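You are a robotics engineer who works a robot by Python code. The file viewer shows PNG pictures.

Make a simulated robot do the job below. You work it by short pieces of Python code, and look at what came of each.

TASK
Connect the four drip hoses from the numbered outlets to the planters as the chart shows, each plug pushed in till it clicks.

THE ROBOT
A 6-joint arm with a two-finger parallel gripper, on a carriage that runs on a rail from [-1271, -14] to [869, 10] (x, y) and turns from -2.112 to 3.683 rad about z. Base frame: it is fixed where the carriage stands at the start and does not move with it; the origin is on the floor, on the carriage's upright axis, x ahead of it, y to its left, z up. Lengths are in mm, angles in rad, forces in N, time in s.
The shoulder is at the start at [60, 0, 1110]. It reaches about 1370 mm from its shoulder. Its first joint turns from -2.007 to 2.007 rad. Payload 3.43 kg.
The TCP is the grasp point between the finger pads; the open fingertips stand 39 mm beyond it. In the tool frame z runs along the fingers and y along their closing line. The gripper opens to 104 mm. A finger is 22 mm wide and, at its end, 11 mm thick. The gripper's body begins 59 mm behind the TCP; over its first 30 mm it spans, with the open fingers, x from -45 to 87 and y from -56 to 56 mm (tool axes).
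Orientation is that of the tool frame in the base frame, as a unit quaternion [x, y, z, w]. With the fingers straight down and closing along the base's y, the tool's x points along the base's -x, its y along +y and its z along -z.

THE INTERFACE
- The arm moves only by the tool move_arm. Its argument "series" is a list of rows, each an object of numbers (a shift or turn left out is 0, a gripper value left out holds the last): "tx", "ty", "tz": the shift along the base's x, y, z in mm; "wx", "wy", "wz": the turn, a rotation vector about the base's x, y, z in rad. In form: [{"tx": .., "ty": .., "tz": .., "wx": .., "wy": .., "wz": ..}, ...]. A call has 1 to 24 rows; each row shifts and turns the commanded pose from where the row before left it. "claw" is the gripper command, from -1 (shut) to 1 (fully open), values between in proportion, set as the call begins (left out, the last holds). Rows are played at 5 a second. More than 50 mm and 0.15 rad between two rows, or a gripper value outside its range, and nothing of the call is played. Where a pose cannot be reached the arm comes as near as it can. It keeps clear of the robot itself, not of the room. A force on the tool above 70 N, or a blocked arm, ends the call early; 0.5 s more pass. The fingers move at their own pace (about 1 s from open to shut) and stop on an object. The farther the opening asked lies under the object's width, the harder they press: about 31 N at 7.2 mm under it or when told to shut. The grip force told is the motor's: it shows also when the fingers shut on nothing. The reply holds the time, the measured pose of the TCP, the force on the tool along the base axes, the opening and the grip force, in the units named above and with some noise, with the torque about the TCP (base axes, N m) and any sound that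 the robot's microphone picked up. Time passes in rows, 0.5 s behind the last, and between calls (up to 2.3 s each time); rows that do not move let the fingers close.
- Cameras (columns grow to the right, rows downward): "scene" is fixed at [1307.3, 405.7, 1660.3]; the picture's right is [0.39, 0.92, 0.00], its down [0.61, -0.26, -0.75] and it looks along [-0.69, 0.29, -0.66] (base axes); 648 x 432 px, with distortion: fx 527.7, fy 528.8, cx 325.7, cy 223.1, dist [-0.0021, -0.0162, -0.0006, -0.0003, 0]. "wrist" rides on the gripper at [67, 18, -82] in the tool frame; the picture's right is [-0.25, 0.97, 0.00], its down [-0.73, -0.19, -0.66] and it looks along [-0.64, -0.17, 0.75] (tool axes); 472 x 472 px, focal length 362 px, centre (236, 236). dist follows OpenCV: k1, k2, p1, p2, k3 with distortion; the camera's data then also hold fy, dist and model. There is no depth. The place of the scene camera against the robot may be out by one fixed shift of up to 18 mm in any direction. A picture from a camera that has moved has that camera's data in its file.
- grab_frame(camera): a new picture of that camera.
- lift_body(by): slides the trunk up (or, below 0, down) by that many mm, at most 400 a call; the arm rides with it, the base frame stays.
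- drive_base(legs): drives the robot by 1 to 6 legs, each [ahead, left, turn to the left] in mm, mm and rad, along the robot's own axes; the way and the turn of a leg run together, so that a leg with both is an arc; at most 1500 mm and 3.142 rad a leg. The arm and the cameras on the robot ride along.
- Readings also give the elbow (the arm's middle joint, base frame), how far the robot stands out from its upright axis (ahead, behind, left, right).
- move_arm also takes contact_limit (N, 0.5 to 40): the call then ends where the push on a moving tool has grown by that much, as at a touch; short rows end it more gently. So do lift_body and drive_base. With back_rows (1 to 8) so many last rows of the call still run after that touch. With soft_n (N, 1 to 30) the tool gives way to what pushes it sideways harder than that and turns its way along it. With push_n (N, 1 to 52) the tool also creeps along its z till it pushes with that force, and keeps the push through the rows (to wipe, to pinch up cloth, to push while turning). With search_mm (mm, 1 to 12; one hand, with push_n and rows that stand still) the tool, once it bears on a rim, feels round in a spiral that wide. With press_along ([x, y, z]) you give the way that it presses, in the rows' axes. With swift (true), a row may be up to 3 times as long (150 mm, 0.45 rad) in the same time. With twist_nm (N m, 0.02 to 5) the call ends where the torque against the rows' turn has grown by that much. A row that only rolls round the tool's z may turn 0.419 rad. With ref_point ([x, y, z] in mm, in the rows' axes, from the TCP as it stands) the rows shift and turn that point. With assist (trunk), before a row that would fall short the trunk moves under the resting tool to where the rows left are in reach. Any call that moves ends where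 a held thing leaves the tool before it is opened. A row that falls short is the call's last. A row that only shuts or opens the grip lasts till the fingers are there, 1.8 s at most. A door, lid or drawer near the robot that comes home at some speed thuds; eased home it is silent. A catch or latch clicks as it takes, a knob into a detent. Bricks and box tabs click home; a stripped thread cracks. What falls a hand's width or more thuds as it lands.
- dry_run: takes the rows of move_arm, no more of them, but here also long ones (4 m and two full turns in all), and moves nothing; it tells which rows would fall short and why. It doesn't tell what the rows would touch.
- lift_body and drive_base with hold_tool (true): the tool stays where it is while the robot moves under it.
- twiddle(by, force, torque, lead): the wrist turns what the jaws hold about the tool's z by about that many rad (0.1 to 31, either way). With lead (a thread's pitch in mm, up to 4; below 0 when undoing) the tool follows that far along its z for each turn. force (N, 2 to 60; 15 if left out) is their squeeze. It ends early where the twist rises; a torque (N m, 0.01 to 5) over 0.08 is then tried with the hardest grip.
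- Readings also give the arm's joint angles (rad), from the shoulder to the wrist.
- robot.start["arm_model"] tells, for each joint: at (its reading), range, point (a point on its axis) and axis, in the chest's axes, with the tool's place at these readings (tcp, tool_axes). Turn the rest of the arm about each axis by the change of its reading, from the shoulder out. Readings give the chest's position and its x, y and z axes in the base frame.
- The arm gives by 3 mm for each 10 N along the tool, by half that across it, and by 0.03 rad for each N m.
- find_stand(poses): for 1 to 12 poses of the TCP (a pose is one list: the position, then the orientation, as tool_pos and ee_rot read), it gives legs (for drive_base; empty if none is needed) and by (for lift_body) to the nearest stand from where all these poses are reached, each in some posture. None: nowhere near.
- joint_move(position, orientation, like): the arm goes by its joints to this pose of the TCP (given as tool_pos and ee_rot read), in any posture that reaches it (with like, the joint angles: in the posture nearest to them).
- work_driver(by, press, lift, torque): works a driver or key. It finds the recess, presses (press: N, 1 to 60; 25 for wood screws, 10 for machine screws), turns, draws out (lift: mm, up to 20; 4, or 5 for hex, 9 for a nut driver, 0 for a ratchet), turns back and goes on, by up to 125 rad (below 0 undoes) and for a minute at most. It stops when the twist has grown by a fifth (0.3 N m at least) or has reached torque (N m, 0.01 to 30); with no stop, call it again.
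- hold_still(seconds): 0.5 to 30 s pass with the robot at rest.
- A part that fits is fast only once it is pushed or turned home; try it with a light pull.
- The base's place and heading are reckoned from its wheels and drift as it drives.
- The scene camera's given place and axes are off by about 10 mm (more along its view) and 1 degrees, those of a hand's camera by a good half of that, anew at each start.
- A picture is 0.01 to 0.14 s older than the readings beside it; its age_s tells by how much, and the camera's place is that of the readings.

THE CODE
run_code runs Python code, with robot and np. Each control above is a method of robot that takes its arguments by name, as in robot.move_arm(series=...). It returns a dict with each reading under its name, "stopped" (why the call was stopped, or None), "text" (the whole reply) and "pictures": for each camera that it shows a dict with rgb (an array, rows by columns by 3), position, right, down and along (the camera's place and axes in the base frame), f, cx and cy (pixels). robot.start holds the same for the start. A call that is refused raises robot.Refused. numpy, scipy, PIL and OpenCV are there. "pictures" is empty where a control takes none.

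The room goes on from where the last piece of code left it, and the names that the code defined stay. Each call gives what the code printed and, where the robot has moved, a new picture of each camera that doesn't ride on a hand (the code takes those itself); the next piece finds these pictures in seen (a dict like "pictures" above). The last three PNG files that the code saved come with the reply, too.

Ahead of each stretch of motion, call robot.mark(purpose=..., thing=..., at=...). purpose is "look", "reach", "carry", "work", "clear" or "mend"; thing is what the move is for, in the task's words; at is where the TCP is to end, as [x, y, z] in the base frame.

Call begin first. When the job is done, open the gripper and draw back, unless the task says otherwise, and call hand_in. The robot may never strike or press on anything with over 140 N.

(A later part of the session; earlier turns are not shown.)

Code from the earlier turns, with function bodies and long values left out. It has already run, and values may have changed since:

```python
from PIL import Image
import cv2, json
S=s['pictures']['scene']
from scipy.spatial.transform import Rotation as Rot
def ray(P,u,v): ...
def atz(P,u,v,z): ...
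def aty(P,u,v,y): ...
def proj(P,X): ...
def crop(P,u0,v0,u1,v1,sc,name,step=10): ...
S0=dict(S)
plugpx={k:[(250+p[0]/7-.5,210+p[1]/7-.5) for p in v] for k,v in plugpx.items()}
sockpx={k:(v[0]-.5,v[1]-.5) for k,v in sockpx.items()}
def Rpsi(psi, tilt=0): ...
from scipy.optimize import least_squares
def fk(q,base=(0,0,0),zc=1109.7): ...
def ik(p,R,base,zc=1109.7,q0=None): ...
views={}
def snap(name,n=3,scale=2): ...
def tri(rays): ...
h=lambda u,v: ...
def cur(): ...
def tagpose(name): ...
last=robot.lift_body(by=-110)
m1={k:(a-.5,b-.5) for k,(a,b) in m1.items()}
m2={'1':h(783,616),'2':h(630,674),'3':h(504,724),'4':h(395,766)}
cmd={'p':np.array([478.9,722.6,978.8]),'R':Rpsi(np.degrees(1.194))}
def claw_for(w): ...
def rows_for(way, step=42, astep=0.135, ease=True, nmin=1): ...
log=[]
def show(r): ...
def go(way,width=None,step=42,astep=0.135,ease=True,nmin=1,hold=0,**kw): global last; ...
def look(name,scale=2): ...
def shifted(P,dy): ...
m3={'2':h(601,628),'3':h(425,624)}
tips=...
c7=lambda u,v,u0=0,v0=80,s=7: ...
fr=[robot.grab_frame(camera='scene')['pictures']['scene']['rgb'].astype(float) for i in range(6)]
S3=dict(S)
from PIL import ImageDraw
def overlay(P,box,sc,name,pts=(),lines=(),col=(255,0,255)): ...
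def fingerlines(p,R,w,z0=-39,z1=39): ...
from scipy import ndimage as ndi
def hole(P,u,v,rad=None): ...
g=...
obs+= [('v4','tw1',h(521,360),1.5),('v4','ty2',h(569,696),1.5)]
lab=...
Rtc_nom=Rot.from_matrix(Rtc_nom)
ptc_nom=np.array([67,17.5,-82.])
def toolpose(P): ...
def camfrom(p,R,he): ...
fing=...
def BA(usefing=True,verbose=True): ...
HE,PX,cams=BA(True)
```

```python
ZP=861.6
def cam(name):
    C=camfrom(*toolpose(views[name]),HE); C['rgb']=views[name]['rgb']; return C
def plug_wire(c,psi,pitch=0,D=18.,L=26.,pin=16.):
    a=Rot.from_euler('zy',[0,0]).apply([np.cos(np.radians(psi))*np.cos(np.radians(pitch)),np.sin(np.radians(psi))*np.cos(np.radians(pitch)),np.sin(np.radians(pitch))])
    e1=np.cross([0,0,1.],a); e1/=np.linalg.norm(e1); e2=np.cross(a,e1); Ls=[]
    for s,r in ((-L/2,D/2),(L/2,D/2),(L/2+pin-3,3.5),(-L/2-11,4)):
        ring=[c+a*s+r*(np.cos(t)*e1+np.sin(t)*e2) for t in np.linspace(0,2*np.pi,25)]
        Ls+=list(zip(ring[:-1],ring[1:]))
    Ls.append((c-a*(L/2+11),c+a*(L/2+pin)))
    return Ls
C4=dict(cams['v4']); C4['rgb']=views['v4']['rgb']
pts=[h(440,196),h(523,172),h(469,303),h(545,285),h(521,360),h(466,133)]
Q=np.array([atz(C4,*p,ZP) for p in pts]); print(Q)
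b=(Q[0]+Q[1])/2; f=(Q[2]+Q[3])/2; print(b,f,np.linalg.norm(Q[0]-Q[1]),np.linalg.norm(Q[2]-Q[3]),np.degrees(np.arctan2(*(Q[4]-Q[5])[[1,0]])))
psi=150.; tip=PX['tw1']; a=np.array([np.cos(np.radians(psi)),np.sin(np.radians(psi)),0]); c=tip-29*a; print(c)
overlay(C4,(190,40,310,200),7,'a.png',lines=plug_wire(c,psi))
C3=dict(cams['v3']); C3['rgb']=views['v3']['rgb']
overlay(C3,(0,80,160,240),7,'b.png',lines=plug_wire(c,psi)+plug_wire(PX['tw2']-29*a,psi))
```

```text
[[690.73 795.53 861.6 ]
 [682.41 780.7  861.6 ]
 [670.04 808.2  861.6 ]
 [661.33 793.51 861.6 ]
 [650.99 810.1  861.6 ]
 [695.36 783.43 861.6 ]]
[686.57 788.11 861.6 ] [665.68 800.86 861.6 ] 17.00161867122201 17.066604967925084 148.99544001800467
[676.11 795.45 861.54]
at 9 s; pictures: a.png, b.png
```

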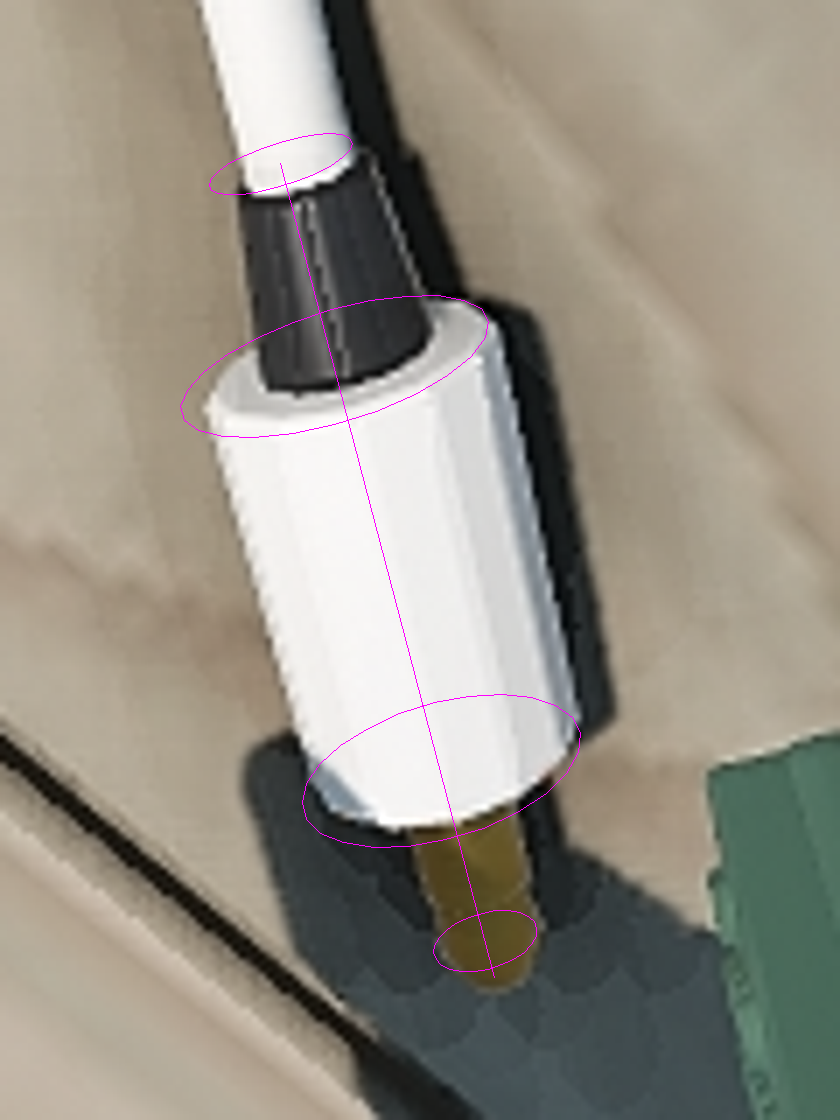

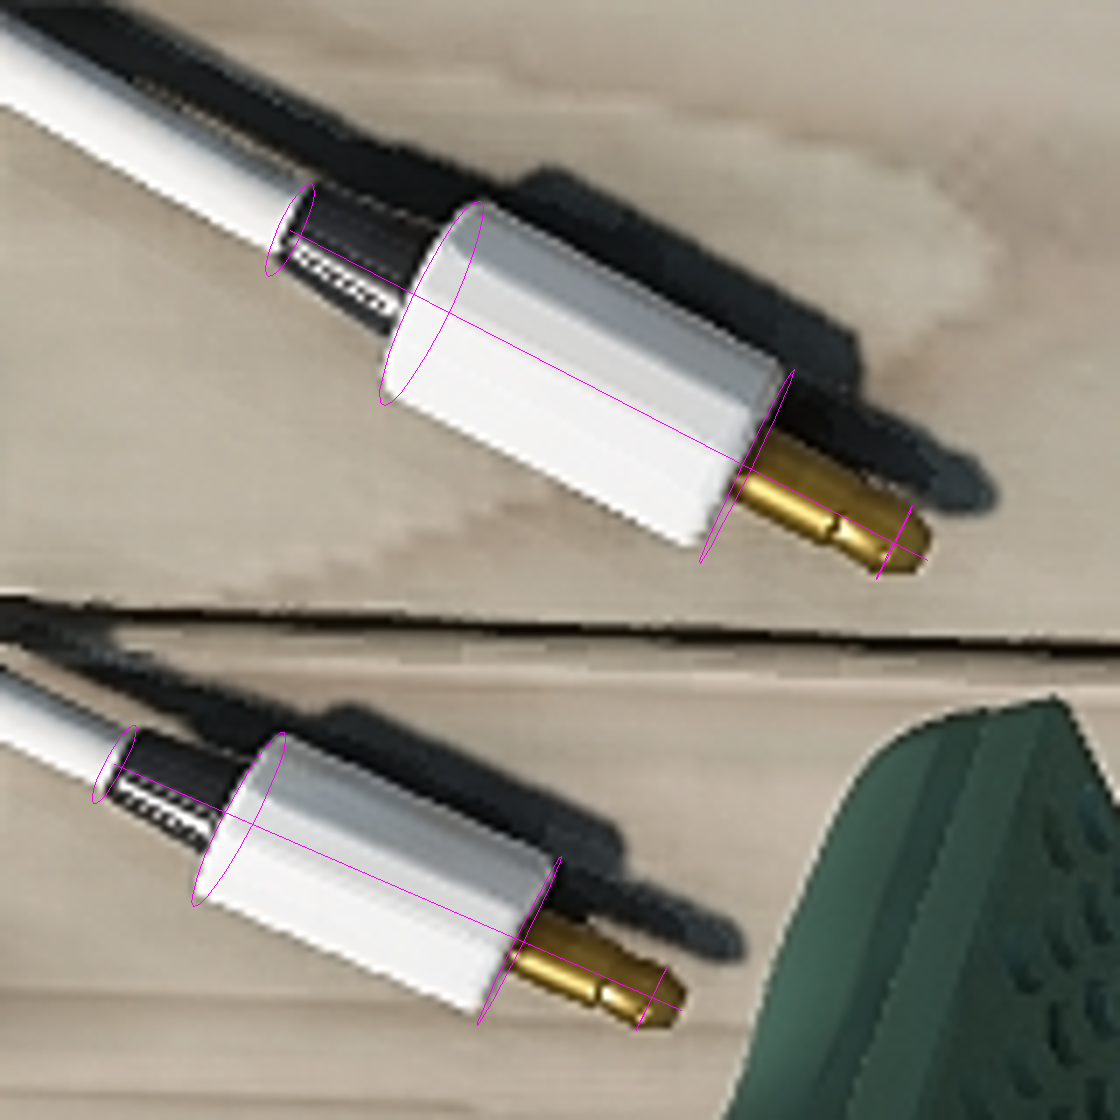

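```python
def ax(psi): return np.array([np.cos(np.radians(psi)),np.sin(np.radians(psi)),0.])
c=np.array([676.3,794.7,0])-1.0*ax(149)
robot.mark(purpose='reach',thing='white hose plug',at=[c[0],c[1],866])
go([((c[0],c[1],902),Rpsi(149)),((c[0],c[1],866),Rpsi(149))],width=32,step=8,contact_limit=4)
look('v5');
```

```text
t 12.2 pos [677.5 795.  867. ] err [0.34 0.82 1.  ] rot err(deg) [-0.08  0.14 -0.21] F [-0.1, 1.0, -0.9] M [0.0, 0.03, 0.01] w 31.5 g 0.2 stop None ["joints allow a turn about the tool's z of: [4.189, -1.745]"]
v5 cam in cmd tool frame [ 66.74  17.4  -82.4 ]
at 12 s; pictures: scene, v5.png
```

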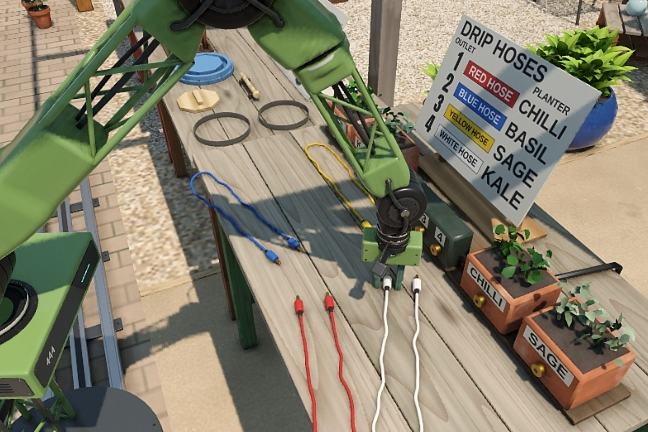

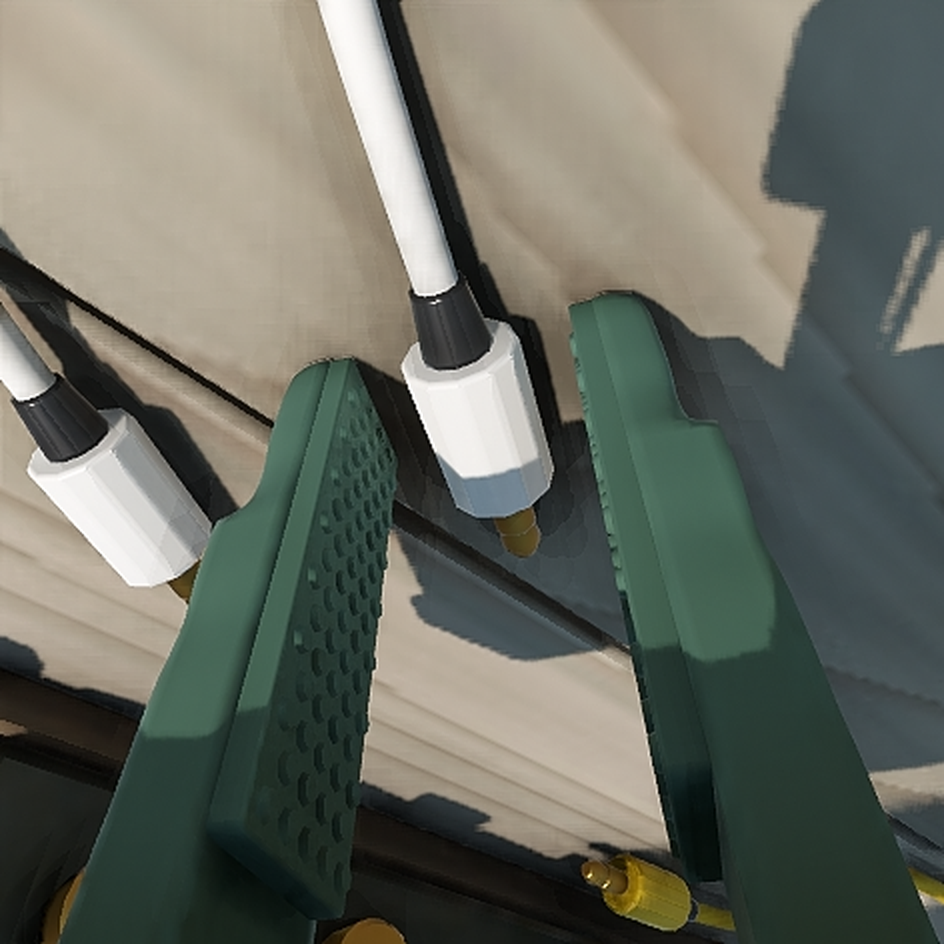

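```python
def grip(width=None,claw=None):
    global last
    last=robot.move_arm(series=[{'tx':0.}],claw=claw if claw is not None else claw_for(width)); log.append(last); show(last)
grip(claw=-1)
look('v6')
sobs=[(PX[k],sockpx[k],.6) for k in ('1','2','3','4','chilli')]+[(PX['t'+k],plugpx[k][1],1.0) for k in ('w1','w2','y1','y2')]
def scam(x):
    M=Rot.from_rotvec(x[3:]).as_matrix(); C=dict(S0); C['position']=S0['position']+x[:3]
    for k in ('right','down','along'): C[k]=M@S0[k]
    return C
def f(x):
    C=scam(x); return np.concatenate([x[:3]/15,x[3:]/.015]+[(proj(C,X)-px)/s for X,px,s in sobs])
s=least_squares(f,np.zeros(6)); SC=scam(s.x); print(s.x[:3],np.degrees(s.x[3:]),s.fun)
for k,v in sockpx.items(): print(k,atz(SC,*v,898.2),aty(SC,*v,905+0.014*(atz(SC,*v,898.2)[0]-476)))
for k,(a,b) in plugpx.items():
    A,B=atz(SC,*a,ZP),atz(SC,*b,ZP); d=B-A
    print(k,A,B,np.degrees(np.arctan2(d[1],d[0])).round(1))
```

```text
t 13.1 pos [677.6 794.8 867.1] err [0.44 0.62 1.1 ] rot err(deg) [-0.08  0.14 -0.21] F [0.3, -0.6, -0.3] M [0.01, 0.02, -0.01] w 16.7 g 30.8 stop None ['mean force: [-0.31, -0.04, 0.0]', "joints allow a turn about the tool's z of: [4.189, -1.745]"]
v6 cam in cmd tool frame [ 66.92  17.52 -82.5 ]
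[-0.61 -5.54  1.  ] [-0.26  0.5   0.21] [-0.04 -0.37  0.07 -0.31  0.58  0.24 -0.15  0.03 -0.53 -0.18 -0.64  0.25 -0.3   0.39  0.47  0.38 -0.01 -0.78 -0.15 -0.55  0.9  -0.05  1.09 -0.15]
basil [161.91 902.82 898.2 ] [166.97 900.6  901.57]
kale [327.45 903.5  898.2 ] [328.58 902.92 899.08]
1 [475.62 905.58 898.2 ] [476.59 904.99 899.08]
2 [538.22 906.5  898.2 ] [539.17 905.87 899.14]
3 [599.71 907.64 898.2 ] [600.97 906.73 899.57]
4 [662.79 908.22 898.2 ] [663.55 907.62 899.1 ]
chilli [814.94 908.6  898.2 ] [813.83 909.75 896.47]
sage [978.62 911.45 898.2 ] [978.24 912.04 897.32]
b1 [491.59 596.27 861.6 ] [536.54 610.32 861.6 ] 17.4
b2 [472.56 652.65 861.6 ] [516.41 667.37 861.6 ] 18.6
y1 [482.54 833.04 861.6 ] [534.45 832.87 861.6 ] -0.2
y2 [484.25 892.57 861.6 ] [532.61 892.14 861.6 ] -0.5
r1 [681.84 602.98 861.6 ] [638.32 613.69 861.6 ] 166.2
r2 [697.04 660.72 861.6 ] [653.77 671.52 861.6 ] 166.0
w1 [691.51 786.18 861.6 ] [652.98 808.86 861.6 ] 149.5
w2 [721.86 837.33 861.6 ] [683.34 860.79 861.6 ] 148.7
at 13 s; pictures: scene, v6.png
```

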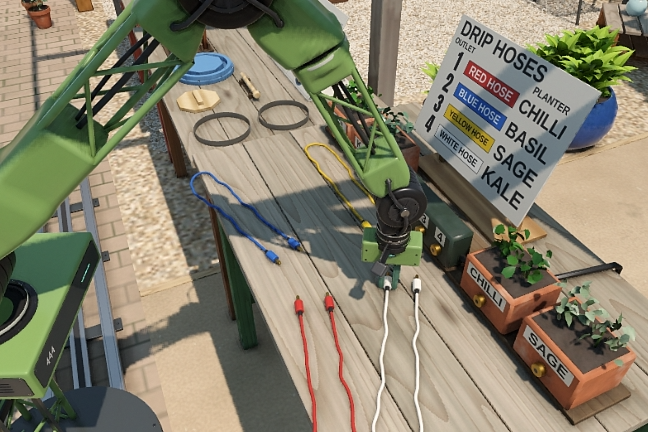

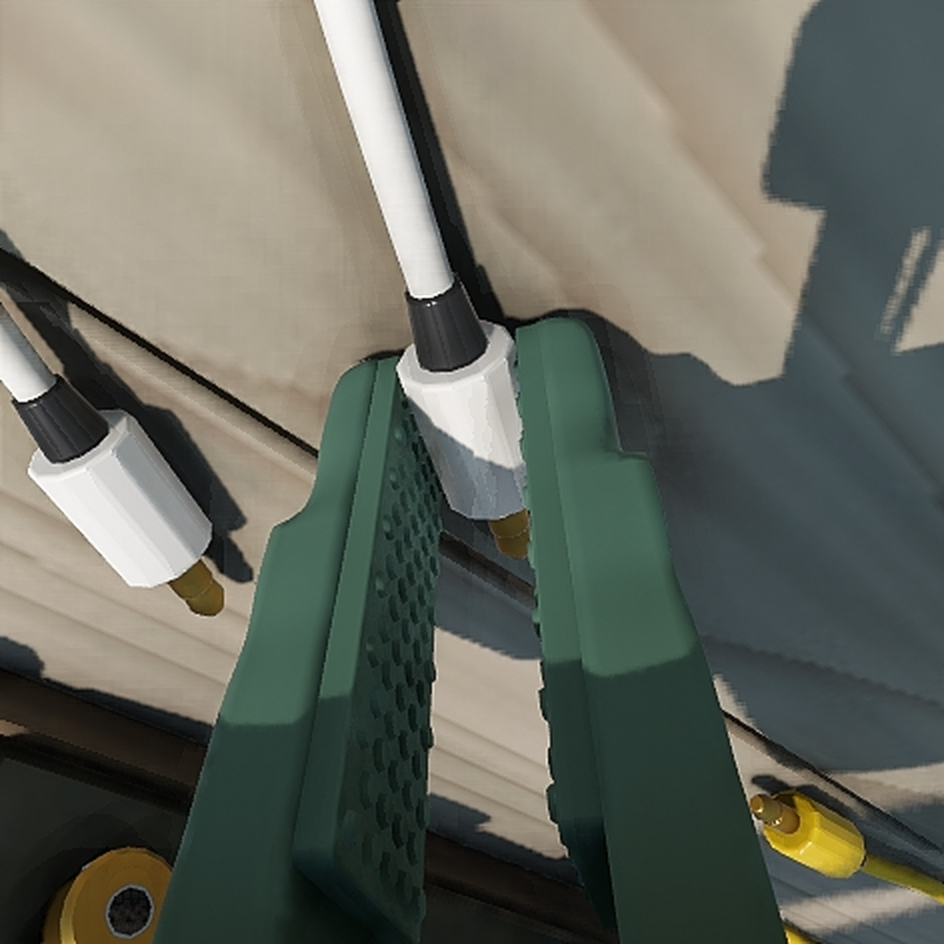

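```python
PSI=90.7
SOCK={k:PX[k].copy() for k in ('1','2','3','4','chilli')}
SOCK.update(kale=np.array([328,903.2,898.6]),basil=np.array([163,901.3,898.8]),sage=np.array([978.5,911.3,897.5]))
tipT=np.array([-30.,0,5.])  # plug tip in the tool frame
def pre(k,gap,dz=0): return SOCK[k]-gap*ax(PSI)-Rpsi(PSI).apply(tipT)+[0,0,dz]
e=pre('kale',20)
robot.mark(purpose='carry',thing='white hose plug to the kale planter',at=list(map(float,e)))
p0=cmd['p']
go([(p0+[-8,2,35],Rpsi(149)),((590,795,935),Rpsi(145)),((420,795,930),Rpsi(118)),((335,820,912),Rpsi(95)),(e,Rpsi(PSI))],step=36)
look('v7');
```

```text
t 15.1 pos [453.3 793.6 933. ] err [124.69 -59.6   29.4 ] rot err(deg) [ 0.16  0.   34.38] F [-0.2, -0.2, -0.2] M [0.03, 0.01, 0.03] w 16.7 g 30.8 stop None ["out of reach, approached as far as the arm can: row 9 (row 9: the arm would meet the robot's body; short by 29.0 mm and 0.105 rad)", "joints allow a turn about the tool's z of: [3.491, -2.443]"]
v7 cam in cmd tool frame [ 125.11 -146.91 -111.2 ]
at 15 s; pictures: scene, v7.png
```

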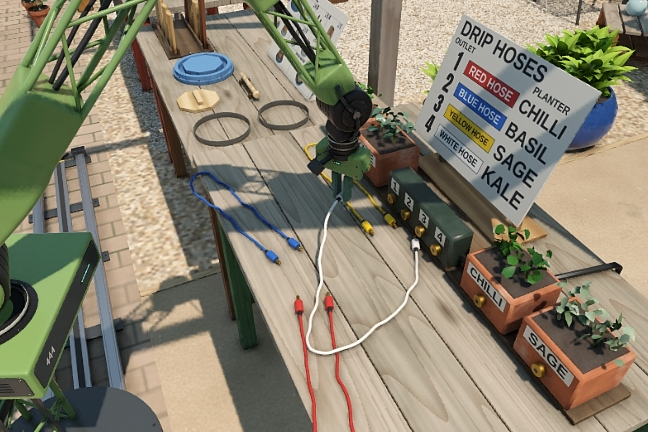

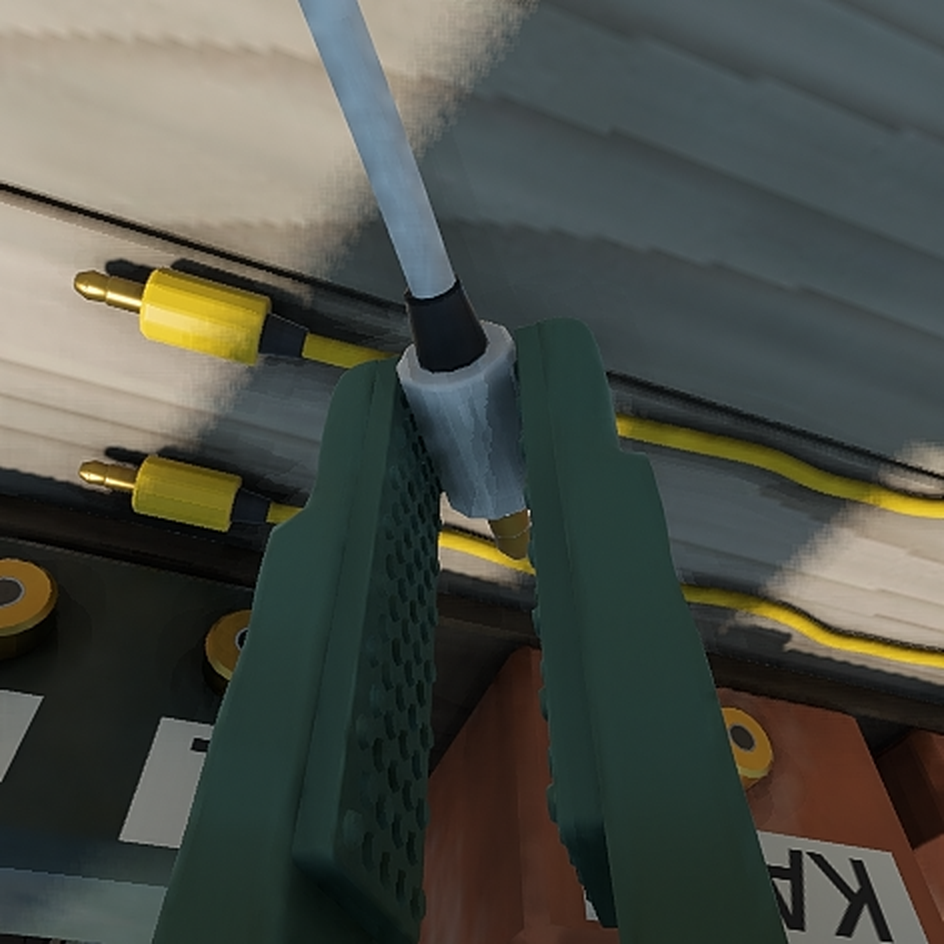

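```python
print(last['text'])
def resync():
    p,R=cur(); psi=np.degrees(np.arctan2(*(R.apply([-1,0,0]))[[1,0]])); cmd['p']=p; cmd['R']=Rpsi(psi); print('resync',p,psi)
resync()
def dry(way,**kw):
    rows=rows_for(way,**kw)
    r=robot.dry_run(series=rows); return r['text'].replace('\n',' | ')
print(dry([((420,795,930),Rpsi(118)),((335,820,912),Rpsi(95)),(e,Rpsi(PSI))],step=36))
print(dry([(e,Rpsi(PSI))]))
print(dry([((400,850,933),Rpsi(125))]))
print(dry([((420,794,933),Rpsi(125))]))
print(dry([((453,794,933),Rpsi(90))]))
print(dry([((330,794,1000),Rpsi(90))]))
print(dry([((163,850,904),Rpsi(90))]))
```

```text
time_s: 15.1
tool_pos: [453.3, 793.6, 933.0]
ee_rot: [0.887, -0.461, -0.001, -0.001]
contact_force: [-0.2, -0.2, -0.2]
moment: [0.03, 0.01, 0.03]
width: 16.7
grip_force: 30.8
joint angles: [-0.424, 0.658, 0.0, 1.948, 0.0, 0.536, -0.565]
elbow: [465.7, 518.9, 1519.7]
out of reach, approached as far as the arm can: row 9 (row 9: the arm would meet the robot's body; short by 29.0 mm and 0.105 rad)
joints allow a turn about the tool's z of: [3.491, -2.443]
trunk travel left (down, up): [-615.0, 375.0]
robot x, y, heading: [464.2, 3.4, 1.194]
stands out: [801.0, 869.0, 1871.0, 637.0]
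chest position: [465.1, 5.3, 1000.4]
chest axes: [[0.3685, 0.9296, -0.0001], [-0.9296, 0.3685, 0.0002], [0.0002, 0.0, 1.0]]
resync [453.3 793.6 933. ] 125.07561152549162
would fall short: row 1, 2, 3, 4, 5, 6 (row 1: the arm would meet the robot's body; short by 19.0 mm and 0.07 rad; no clear posture reaches the last pose from here; with assist the robot looks for a place from which the rows are in reach)
would fall short: row 1, 2, 3, 4, 5, 6 (row 1: the arm would meet the robot's body; short by 15.0 mm and 0.07 rad; no clear posture reaches the last pose from here; with assist the robot looks for a place from which the rows are in reach)
would fall short: row 1, 2, 3 (row 1: the arm would meet the robot's body; short by 21.0 mm and 0.0 rad; no clear posture reaches the last pose from here; it does with the tool turned by [0.052, 0.262, 0.0] rad about the base axes; with assist the robot looks for a place from which the rows are in reach)
would fall short: row 1 (row 1: the arm would meet the robot's body; short by 33.0 mm and 0.0 rad; no clear posture reaches the last pose from here; it does with the tool turned by [-0.157, 0.209, 0.0] rad about the base axes; with assist the robot looks for a place from which the rows are in reach)
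every row is in reach
would fall short: row 1, 2, 3, 4, 5, 6 (row 1: the arm would meet the robot's body; short by 15.0 mm and 0.07 rad; no clear posture reaches the last pose from here; with assist the robot looks for a place from which the rows are in reach)
would fall short: row 1, 2, 3, 4, 5, 6, 7, 8, 9 (row 1: the arm would meet the robot's body; short by 20.0 mm and 0.035 rad; no clear posture reaches the last pose from here; with assist the robot looks for a place from which the rows are in reach)
at 15 s; pictures: scene
```

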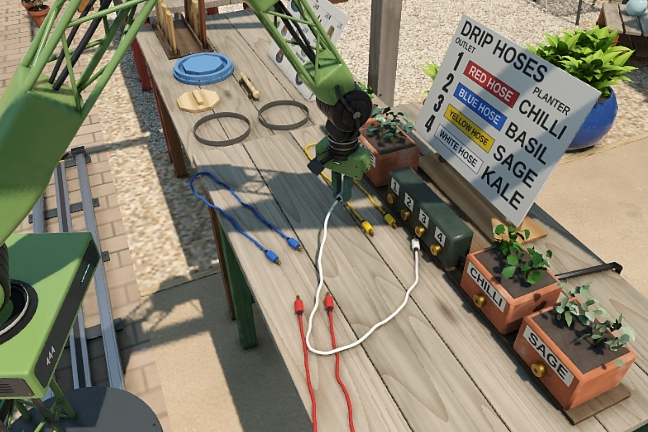

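```python
def P7(p,psi): return [float(x) for x in list(p)+list(Rpsi(psi).as_quat())]
def dry1(p,psi):
    d=np.array(p,float)-cmd['p']; w=(Rpsi(psi)*cmd['R'].inv()).as_rotvec()
    return robot.dry_run(series=[dict(zip(('tx','ty','tz','wx','wy','wz'),map(float,np.r_[d,w])))])['text'].replace('\n',' | ')
T={k:(pre(k,-16),PSI) for k in SOCK}
T.update(b1=((510,602,866),17),b2=((490,658,866),18),y1=((505,833,866),0),y2=((505,892,866),0),r1=((666,607,866),166),r2=((682,665,866),166))
for k,(p,a) in T.items():
    print(k,np.array(p),dry1(p,a)[:150]); print('     ',robot.find_stand(poses=[P7(p,a)])['text'].replace('\n',' '))
for ks in (['kale','4'],['kale','4','y1','y2'],['kale','basil','4','y1','y2','b1','b2'],['kale','sage'],['kale','chilli']):
    print(ks,robot.find_stand(poses=[P7(*T[k]) for k in ks])['text'].replace('\n',' '))
```

```text
1 [476.38 891.06 903.69] every row is in reach
      legs: [] by: 0.0
2 [538.22 891.82 903.55] every row is in reach
      legs: [] by: 0.0
3 [600.23 892.52 903.4 ] every row is in reach
      legs: [] by: 0.0
4 [662.87 894.   902.48] every row is in reach
      legs: [] by: 0.0
chilli [815.12 895.51 902.09] every row is in reach
      legs: [] by: 0.0
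kale [328.17 889.2  903.6 ] would fall short: row 1 (row 1: the arm would meet the robot's body; short by 160.0 mm and 0.611 rad; no clear posture reaches the last pose from here
      legs: [[0.0, 0.0, 0.262]] by: 0.0
basil [163.17 887.3  903.8 ] would fall short: row 1 (row 1: the arm would meet the robot's body; short by 306.0 mm and 0.593 rad; no clear posture reaches the last pose from here
      legs: [[-23.7, 58.4, 0.0], [0.0, 0.0, 0.262]] by: 0.0
sage [978.67 897.3  902.5 ] every row is in reach
      legs: [[44.3, -108.1, 0.0]] by: 0.0
b1 [510 602 866] every row is in reach
      legs: [] by: 0.0
b2 [490 658 866] every row is in reach
      legs: [] by: 0.0
y1 [505 833 866] every row is in reach
      legs: [] by: 0.0
y2 [505 892 866] every row is in reach
      legs: [] by: 0.0
r1 [666 607 866] every row is in reach
      legs: [] by: 0.0
r2 [682 665 866] every row is in reach
      legs: [] by: 0.0
['kale', '4'] legs: [[0.0, 0.0, 0.262]] by: 0.0
['kale', '4', 'y1', 'y2'] legs: [[0.0, 0.0, 0.262]] by: 0.0
['kale', 'basil', '4', 'y1', 'y2', 'b1', 'b2'] legs: [[-23.7, 58.4, 0.0], [0.0, 0.0, 0.262]] by: 0.0
['kale', 'sage'] legs: [[44.3, -108.1, 0.0], [0.0, 0.0, 0.262]] by: 0.0
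['kale', 'chilli'] legs: [[0.0, 0.0, 0.262]] by: 0.0
at 15 s; pictures: scene
```

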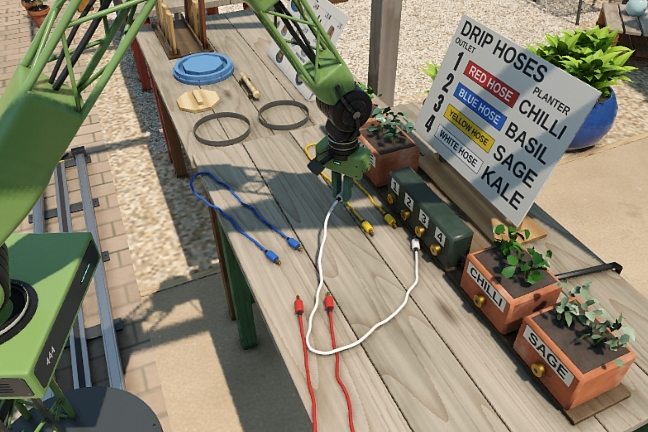

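```python
for rad,z in ((1030,903),(940,903),(790,933),(620,866),(950,980)):
    out=[]
    for j1 in (-1.3,-1.0,-.8,-.6,-.5,-.45,-.4,.4,.45,.5,.6,.8,1.0):
        az=1.194-j1; t=dry1((465+rad*np.cos(az),5+rad*np.sin(az),z),np.degrees(az))
        out.append((j1,'ok' if 'every row' in t else ('NO' if 'no clear posture' in t else 'path')))
    print(rad,z,out)
```

```text
1030 903 [(-1.3, 'path'), (-1.0, 'NO'), (-0.8, 'NO'), (-0.6, 'NO'), (-0.5, 'NO'), (-0.45, 'NO'), (-0.4, 'ok'), (0.4, 'ok'), (0.45, 'NO'), (0.5, 'NO'), (0.6, 'NO'), (0.8, 'NO'), (1.0, 'NO')]
940 903 [(-1.3, 'path'), (-1.0, 'NO'), (-0.8, 'NO'), (-0.6, 'NO'), (-0.5, 'NO'), (-0.45, 'NO'), (-0.4, 'NO'), (0.4, 'ok'), (0.45, 'NO'), (0.5, 'NO'), (0.6, 'NO'), (0.8, 'NO'), (1.0, 'NO')]
790 933 [(-1.3, 'path'), (-1.0, 'NO'), (-0.8, 'NO'), (-0.6, 'NO'), (-0.5, 'NO'), (-0.45, 'NO'), (-0.4, 'NO'), (0.4, 'NO'), (0.45, 'NO'), (0.5, 'NO'), (0.6, 'NO'), (0.8, 'NO'), (1.0, 'NO')]
620 866 [(-1.3, 'path'), (-1.0, 'NO'), (-0.8, 'NO'), (-0.6, 'NO'), (-0.5, 'NO'), (-0.45, 'NO'), (-0.4, 'NO'), (0.4, 'NO'), (0.45, 'NO'), (0.5, 'NO'), (0.6, 'NO'), (0.8, 'NO'), (1.0, 'NO')]
950 980 [(-1.3, 'path'), (-1.0, 'NO'), (-0.8, 'NO'), (-0.6, 'NO'), (-0.5, 'NO'), (-0.45, 'NO'), (-0.4, 'path'), (0.4, 'NO'), (0.45, 'NO'), (0.5, 'NO'), (0.6, 'NO'), (0.8, 'NO'), (1.0, 'NO')]
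at 15 s; pictures: scene
```

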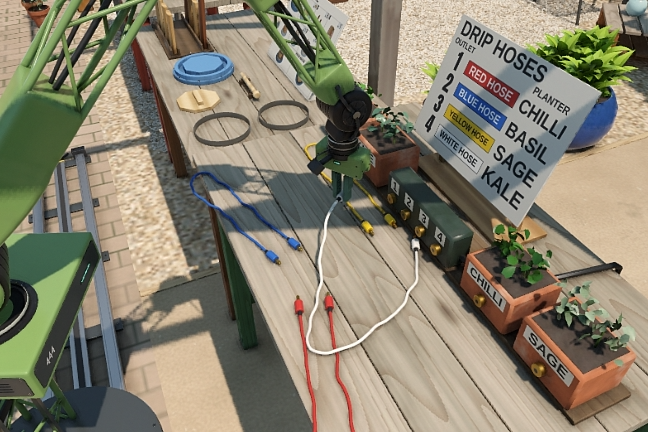

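```python
def scene_now(n=5):
    C=dict(SC); C['rgb']=np.mean([robot.grab_frame(camera='scene')['pictures']['scene']['rgb'].astype(float) for i in range(n)],0).round().astype(np.uint8); return C
def projN(P,X):
    X=X-P['position']; z=X@P['along']; x=X@P['right']/z; y=X@P['down']/z
    if 'dist' in P:
        k1,k2,p1,p2,k3=P['dist']; r2=x*x+y*y; c=1+k1*r2+k2*r2*r2
        x,y=x*c+2*p1*x*y+p2*(r2+2*x*x), y*c+p1*(r2+2*y*y)+2*p2*x*y
    return np.where(z>0,P['cx']+P['f']*x,-1e3),np.where(z>0,P['cy']+P.get('fy',P['f'])*y,-1e3)
def topdown(P,x0,x1,y0,y1,sc,name,z=None,grid=100):
    z=ZP-3 if z is None else z
    xs=x0+(np.arange(int((x1-x0)*sc))+.5)/sc; ys=y1-(np.arange(int((y1-y0)*sc))+.5)/sc
    XX,YY=np.meshgrid(xs,ys); u,v=projN(P,np.stack([XX,YY,np.full_like(XX,z)],-1))
    im=Image.fromarray(cv2.remap(P['rgb'],u.astype(np.float32),v.astype(np.float32),cv2.INTER_CUBIC)); d=ImageDraw.Draw(im,'RGBA')
    for x in range(int(np.ceil(x0/grid))*grid,int(x1)+1,grid): d.line([((x-x0)*sc,0),((x-x0)*sc,im.size[1])],fill=(0,255,255,70)); d.text(((x-x0)*sc+2,2),str(x),fill=(255,0,255))
    for y in range(int(np.ceil(y0/grid))*grid,int(y1)+1,grid): d.line([(0,(y1-y)*sc),(im.size[0],(y1-y)*sc)],fill=(0,255,255,70)); d.text((2,(y1-y)*sc+2),str(y),fill=(255,0,255))
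    im.save(name); return im
Sn=scene_now(); topdown(Sn,50,1100,480,1000,1.5,'a.png'); crop(Sn,270,180,480,380,6,'b.png'); topdown(SC,50,1100,480,1000,1.5,'c.png')
```

```text
at 15 s; pictures: a.png, b.png, c.png
```

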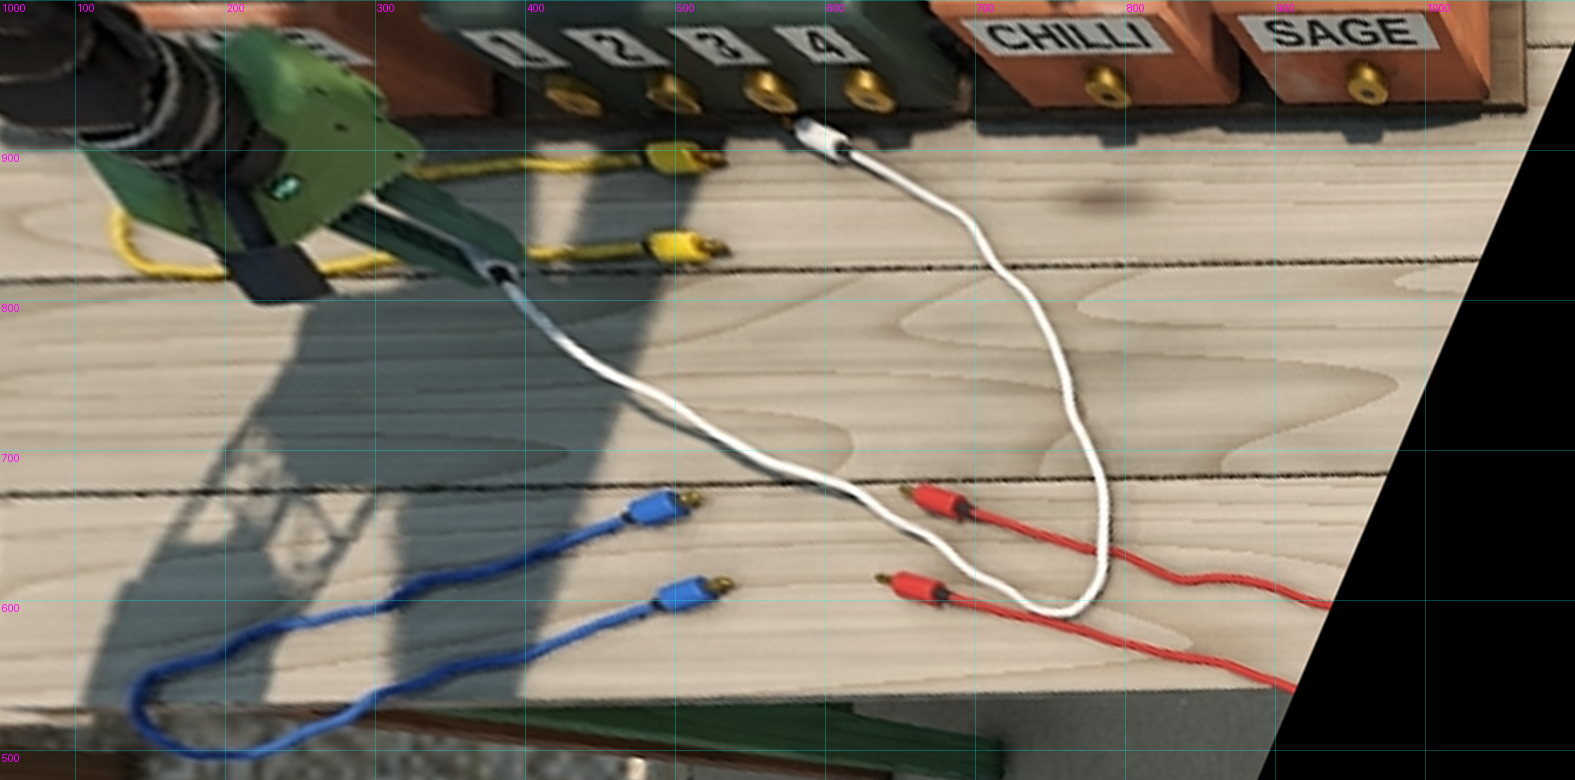

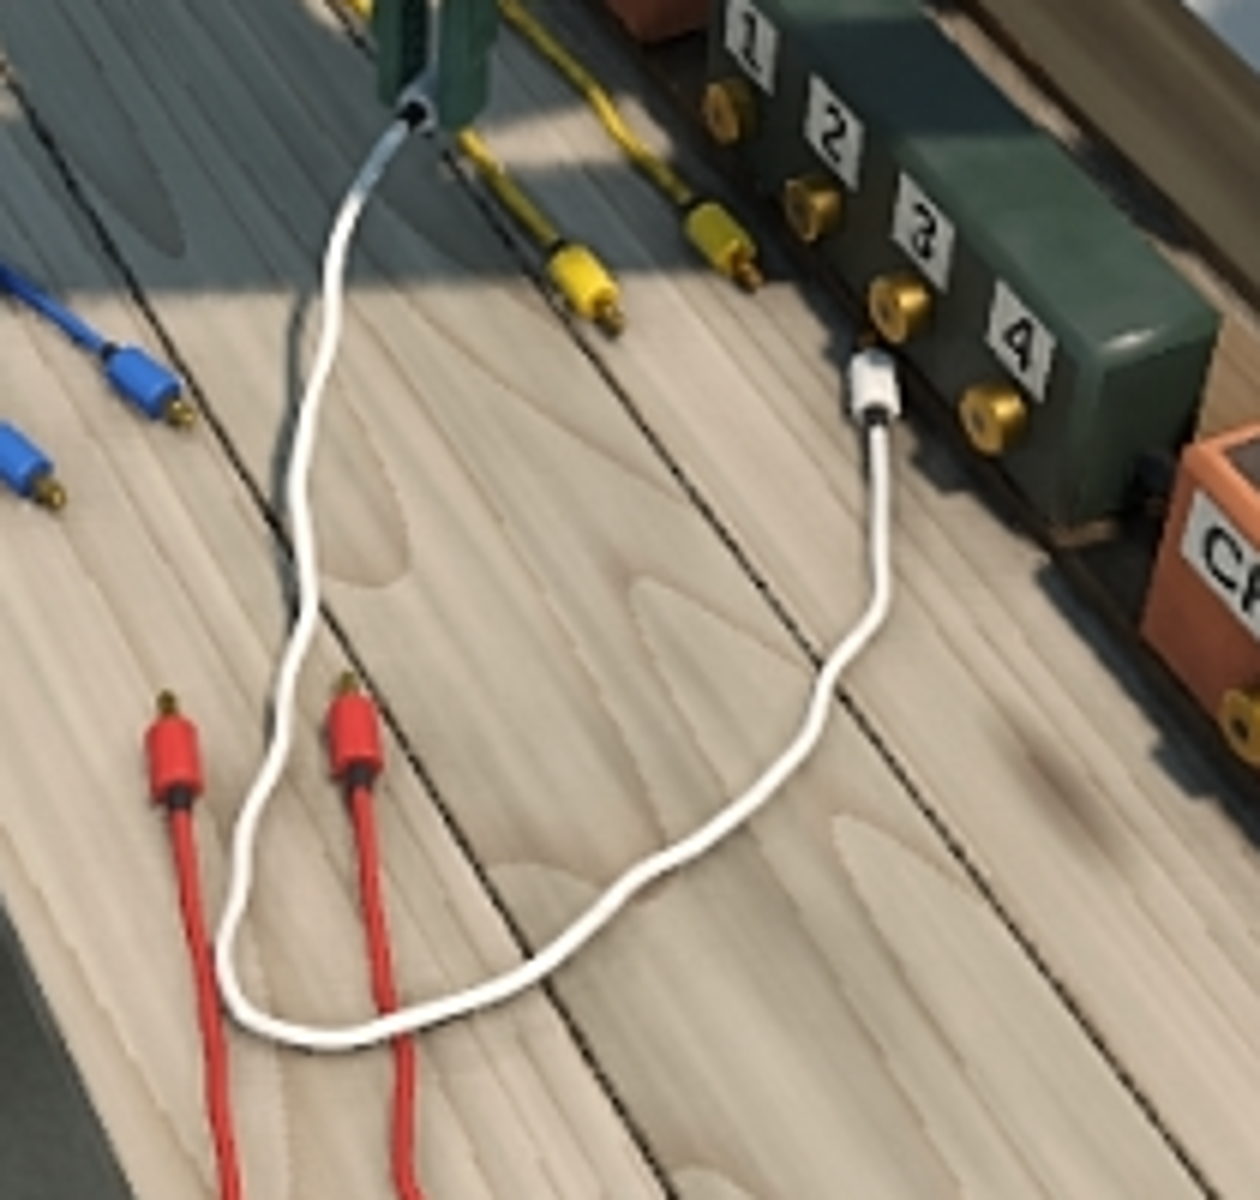

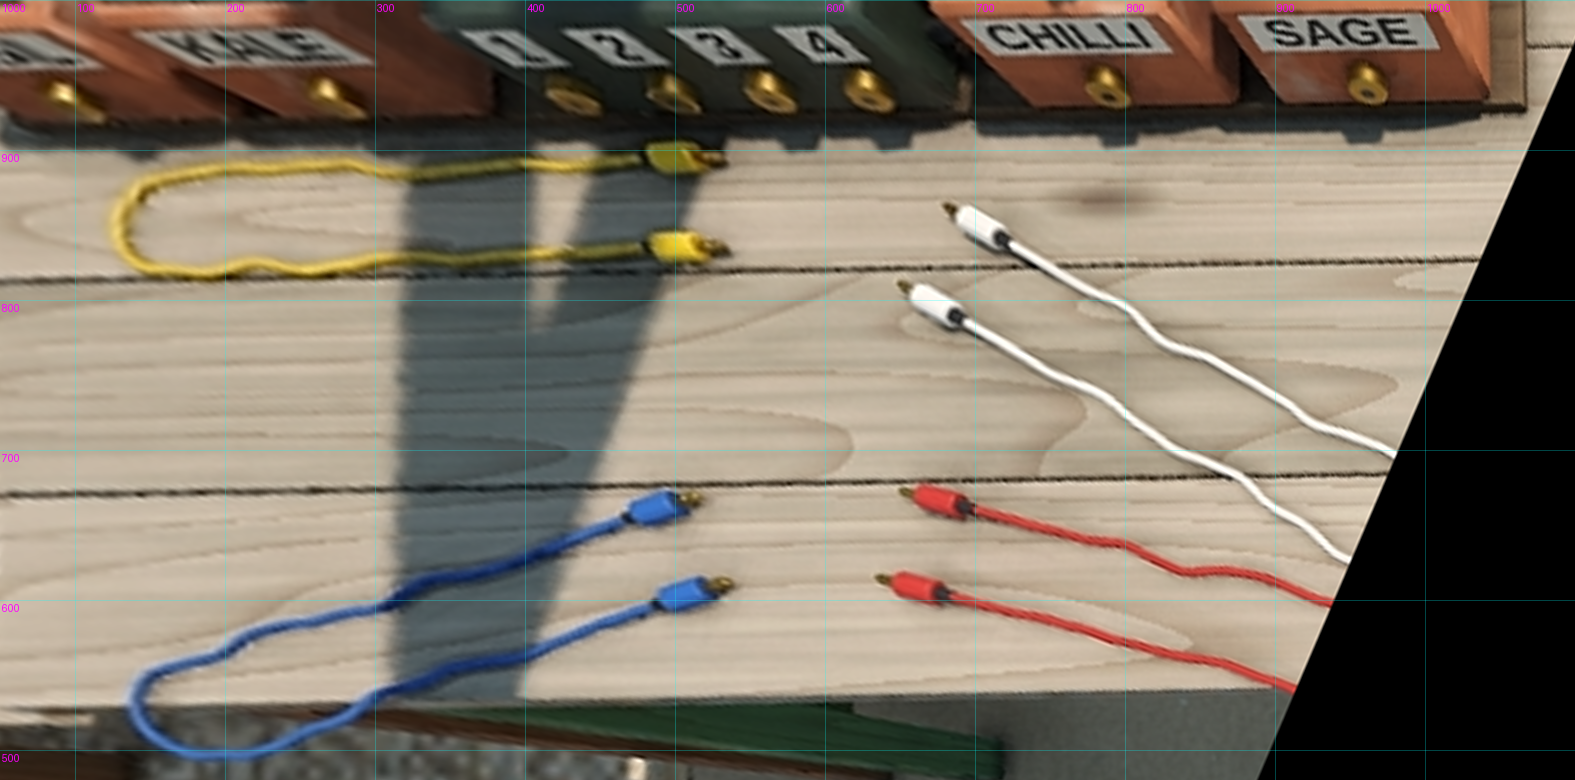

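```python
C1,C2,C3,C7=cam('v1'),cam('v2'),cam('v3'),cam('v7')
print('block front top edge',aty(C3,*h(500,780),918),aty(C3,*h(500,805),921),aty(C3,*h(500,866),970), 'block bottom',aty(C3,*h(500,593),918),'board bottom',atz(C3,*h(500,548),853),atz(C3,*h(500,565),853))
print('block corner',tri([ray(C1,*h(377,688)),ray(C2,*h(353,913))]), aty(C1,*h(864,553),921))
print('chilli top',aty(C1,*h(313,742),921),aty(C1,*h(163,795),923),aty(C1,*h(316,752),923))
print('kale hole',aty(C7,*hole(views['v7'],*h(742,737)),903.2),atz(C7,*hole(views['v7'],*h(742,737)),898.5))
print('outlet 2',aty(C7,*h(6,592),905.8))
print('sage top',aty(SC,440+845/6,220+955/6,925),'chilli',aty(SC,440+432/6,220+495/6,923),'kale',aty(SC,310+482/7,90+455/7,917))
```

```text
block front top edge [574.38 918.   948.15] [574.34 921.   954.55] [570.48 970.   953.71] block bottom [572.09 918.   873.59] board bottom [571.73 914.5  853.  ] [570.93 924.78 853.  ]
block corner (array([689.99, 918.7 , 950.64]), [0.8, 0.8]) [443.75 921.   984.91]
chilli top [738.68 921.   965.11] [877.89 923.   955.42] [737.09 923.   970.65]
hole fail 370.5 368.0
hole fail 370.5 368.0
kale hole [324.04 903.2  899.01] [323.37 903.95 898.5 ]
outlet 2 [536.39 905.8  898.49]
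sage top [1044.01  925.    956.58] chilli [880.69 923.   958.59] kale [391.25 917.   963.38]
at 15 s; pictures: none, as the robot has not moved
```

```python
def on_tool_plane(C,px,p,R,axis,val):
    o,d=ray(C,*px); o=R.inv().apply(o-p); d=R.inv().apply(d); return o+d*(val-o[axis])/d[axis]
p3,R3=toolpose(views['v3'])
for nm,px,a,v in [('body corner',(545,712),1,-56),('body corner fwd',(697,640),1,-56),('finger tip',(505,962),1,-35),('finger tip',(565,935),1,-35)]:
    print(nm,on_tool_plane(SC,(310+px[0]/9-.5,130+px[1]/9-.5),p3,R3,a,v))
p0_,R0_=np.array([671.7,251.2,1089.8]),Rpsi(0)
for nm,px,a,v in [('body R',(668,560),0,-23),('body L',(70,722),0,-23),('box R',(452,668),0,-45),('box L',(285,712),0,-45),('box topL',(228,585),0,-45),('tip R',(797,857),0,-11),('tip L',(270,1012),0,-11)]:
    print(nm,on_tool_plane(SC,(px[0]/7-.5,170+px[1]/7-.5),p0_,R0_,a,v))
```

```text
body corner [ 21.87 -56.   -73.97]
body corner fwd [-22.81 -56.   -69.09]
finger tip [  7.1  -35.    17.92]
finger tip [-11.65 -35.    21.12]
body R [-23.    55.66 -65.93]
body L [-23.   -53.74 -64.85]
box R [-45.    16.28 -71.96]
box L [-45.  -13.3 -72.1]
box topL [ -45.    -11.93 -104.76]
tip R [-11.    55.29  34.22]
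tip L [-11.   -52.23  35.23]
at 15 s; pictures: none, as the robot has not moved
```

```python
SOCK['kale']=np.array([325.,903.4,898.7]); e=pre('kale',20)
robot.mark(purpose='carry',thing='white hose plug to the kale planter',at=list(map(float,e)))
last=robot.drive_base(legs=[[0,0,0.39]],hold_tool=True); show(last); print(last['robot x, y, heading'],last['joint angles'])
resync()
way=[((380,795,925),Rpsi(108)),((332,820,910),Rpsi(94)),(e,Rpsi(PSI))]
t=dry(way,step=30); print(t)
if 'every row' in t:
    go(way,step=30); look('v8'); Sn=scene_now(); topdown(Sn,50,1100,480,1000,1.5,'a.png')
```

```text
t 19.1 pos [449.6 792.6 932.7] err [-3.7 -1.  -0.3] rot err(deg) [-0.25  0.26  0.56] F [-0.1, 1.1, 0.2] M [0.0, 0.0, 0.0] w 16.7 g 29.9 stop None []
[465.4, 3.2, 1.591] [-0.002, 0.654, 0.0, 1.958, 0.007, 0.532, -0.611]
resync [449.6 792.6 932.7] 125.6407036006533
every row is in reach
t 20.9 pos [323.6 855.  903.1] err [-2.01  1.6  -0.6 ] rot err(deg) [-0.    0.32 -0.05] F [-0.1, -0.5, 0.2] M [-0.04, -0.04, 0.01] w 16.7 g 31.0 stop None ["joints allow a turn about the tool's z of: [2.793, -3.142]"]
v8 cam in cmd tool frame [ 66.24  19.12 -83.9 ]
at 22 s; pictures: scene, v8.png, a.png
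```

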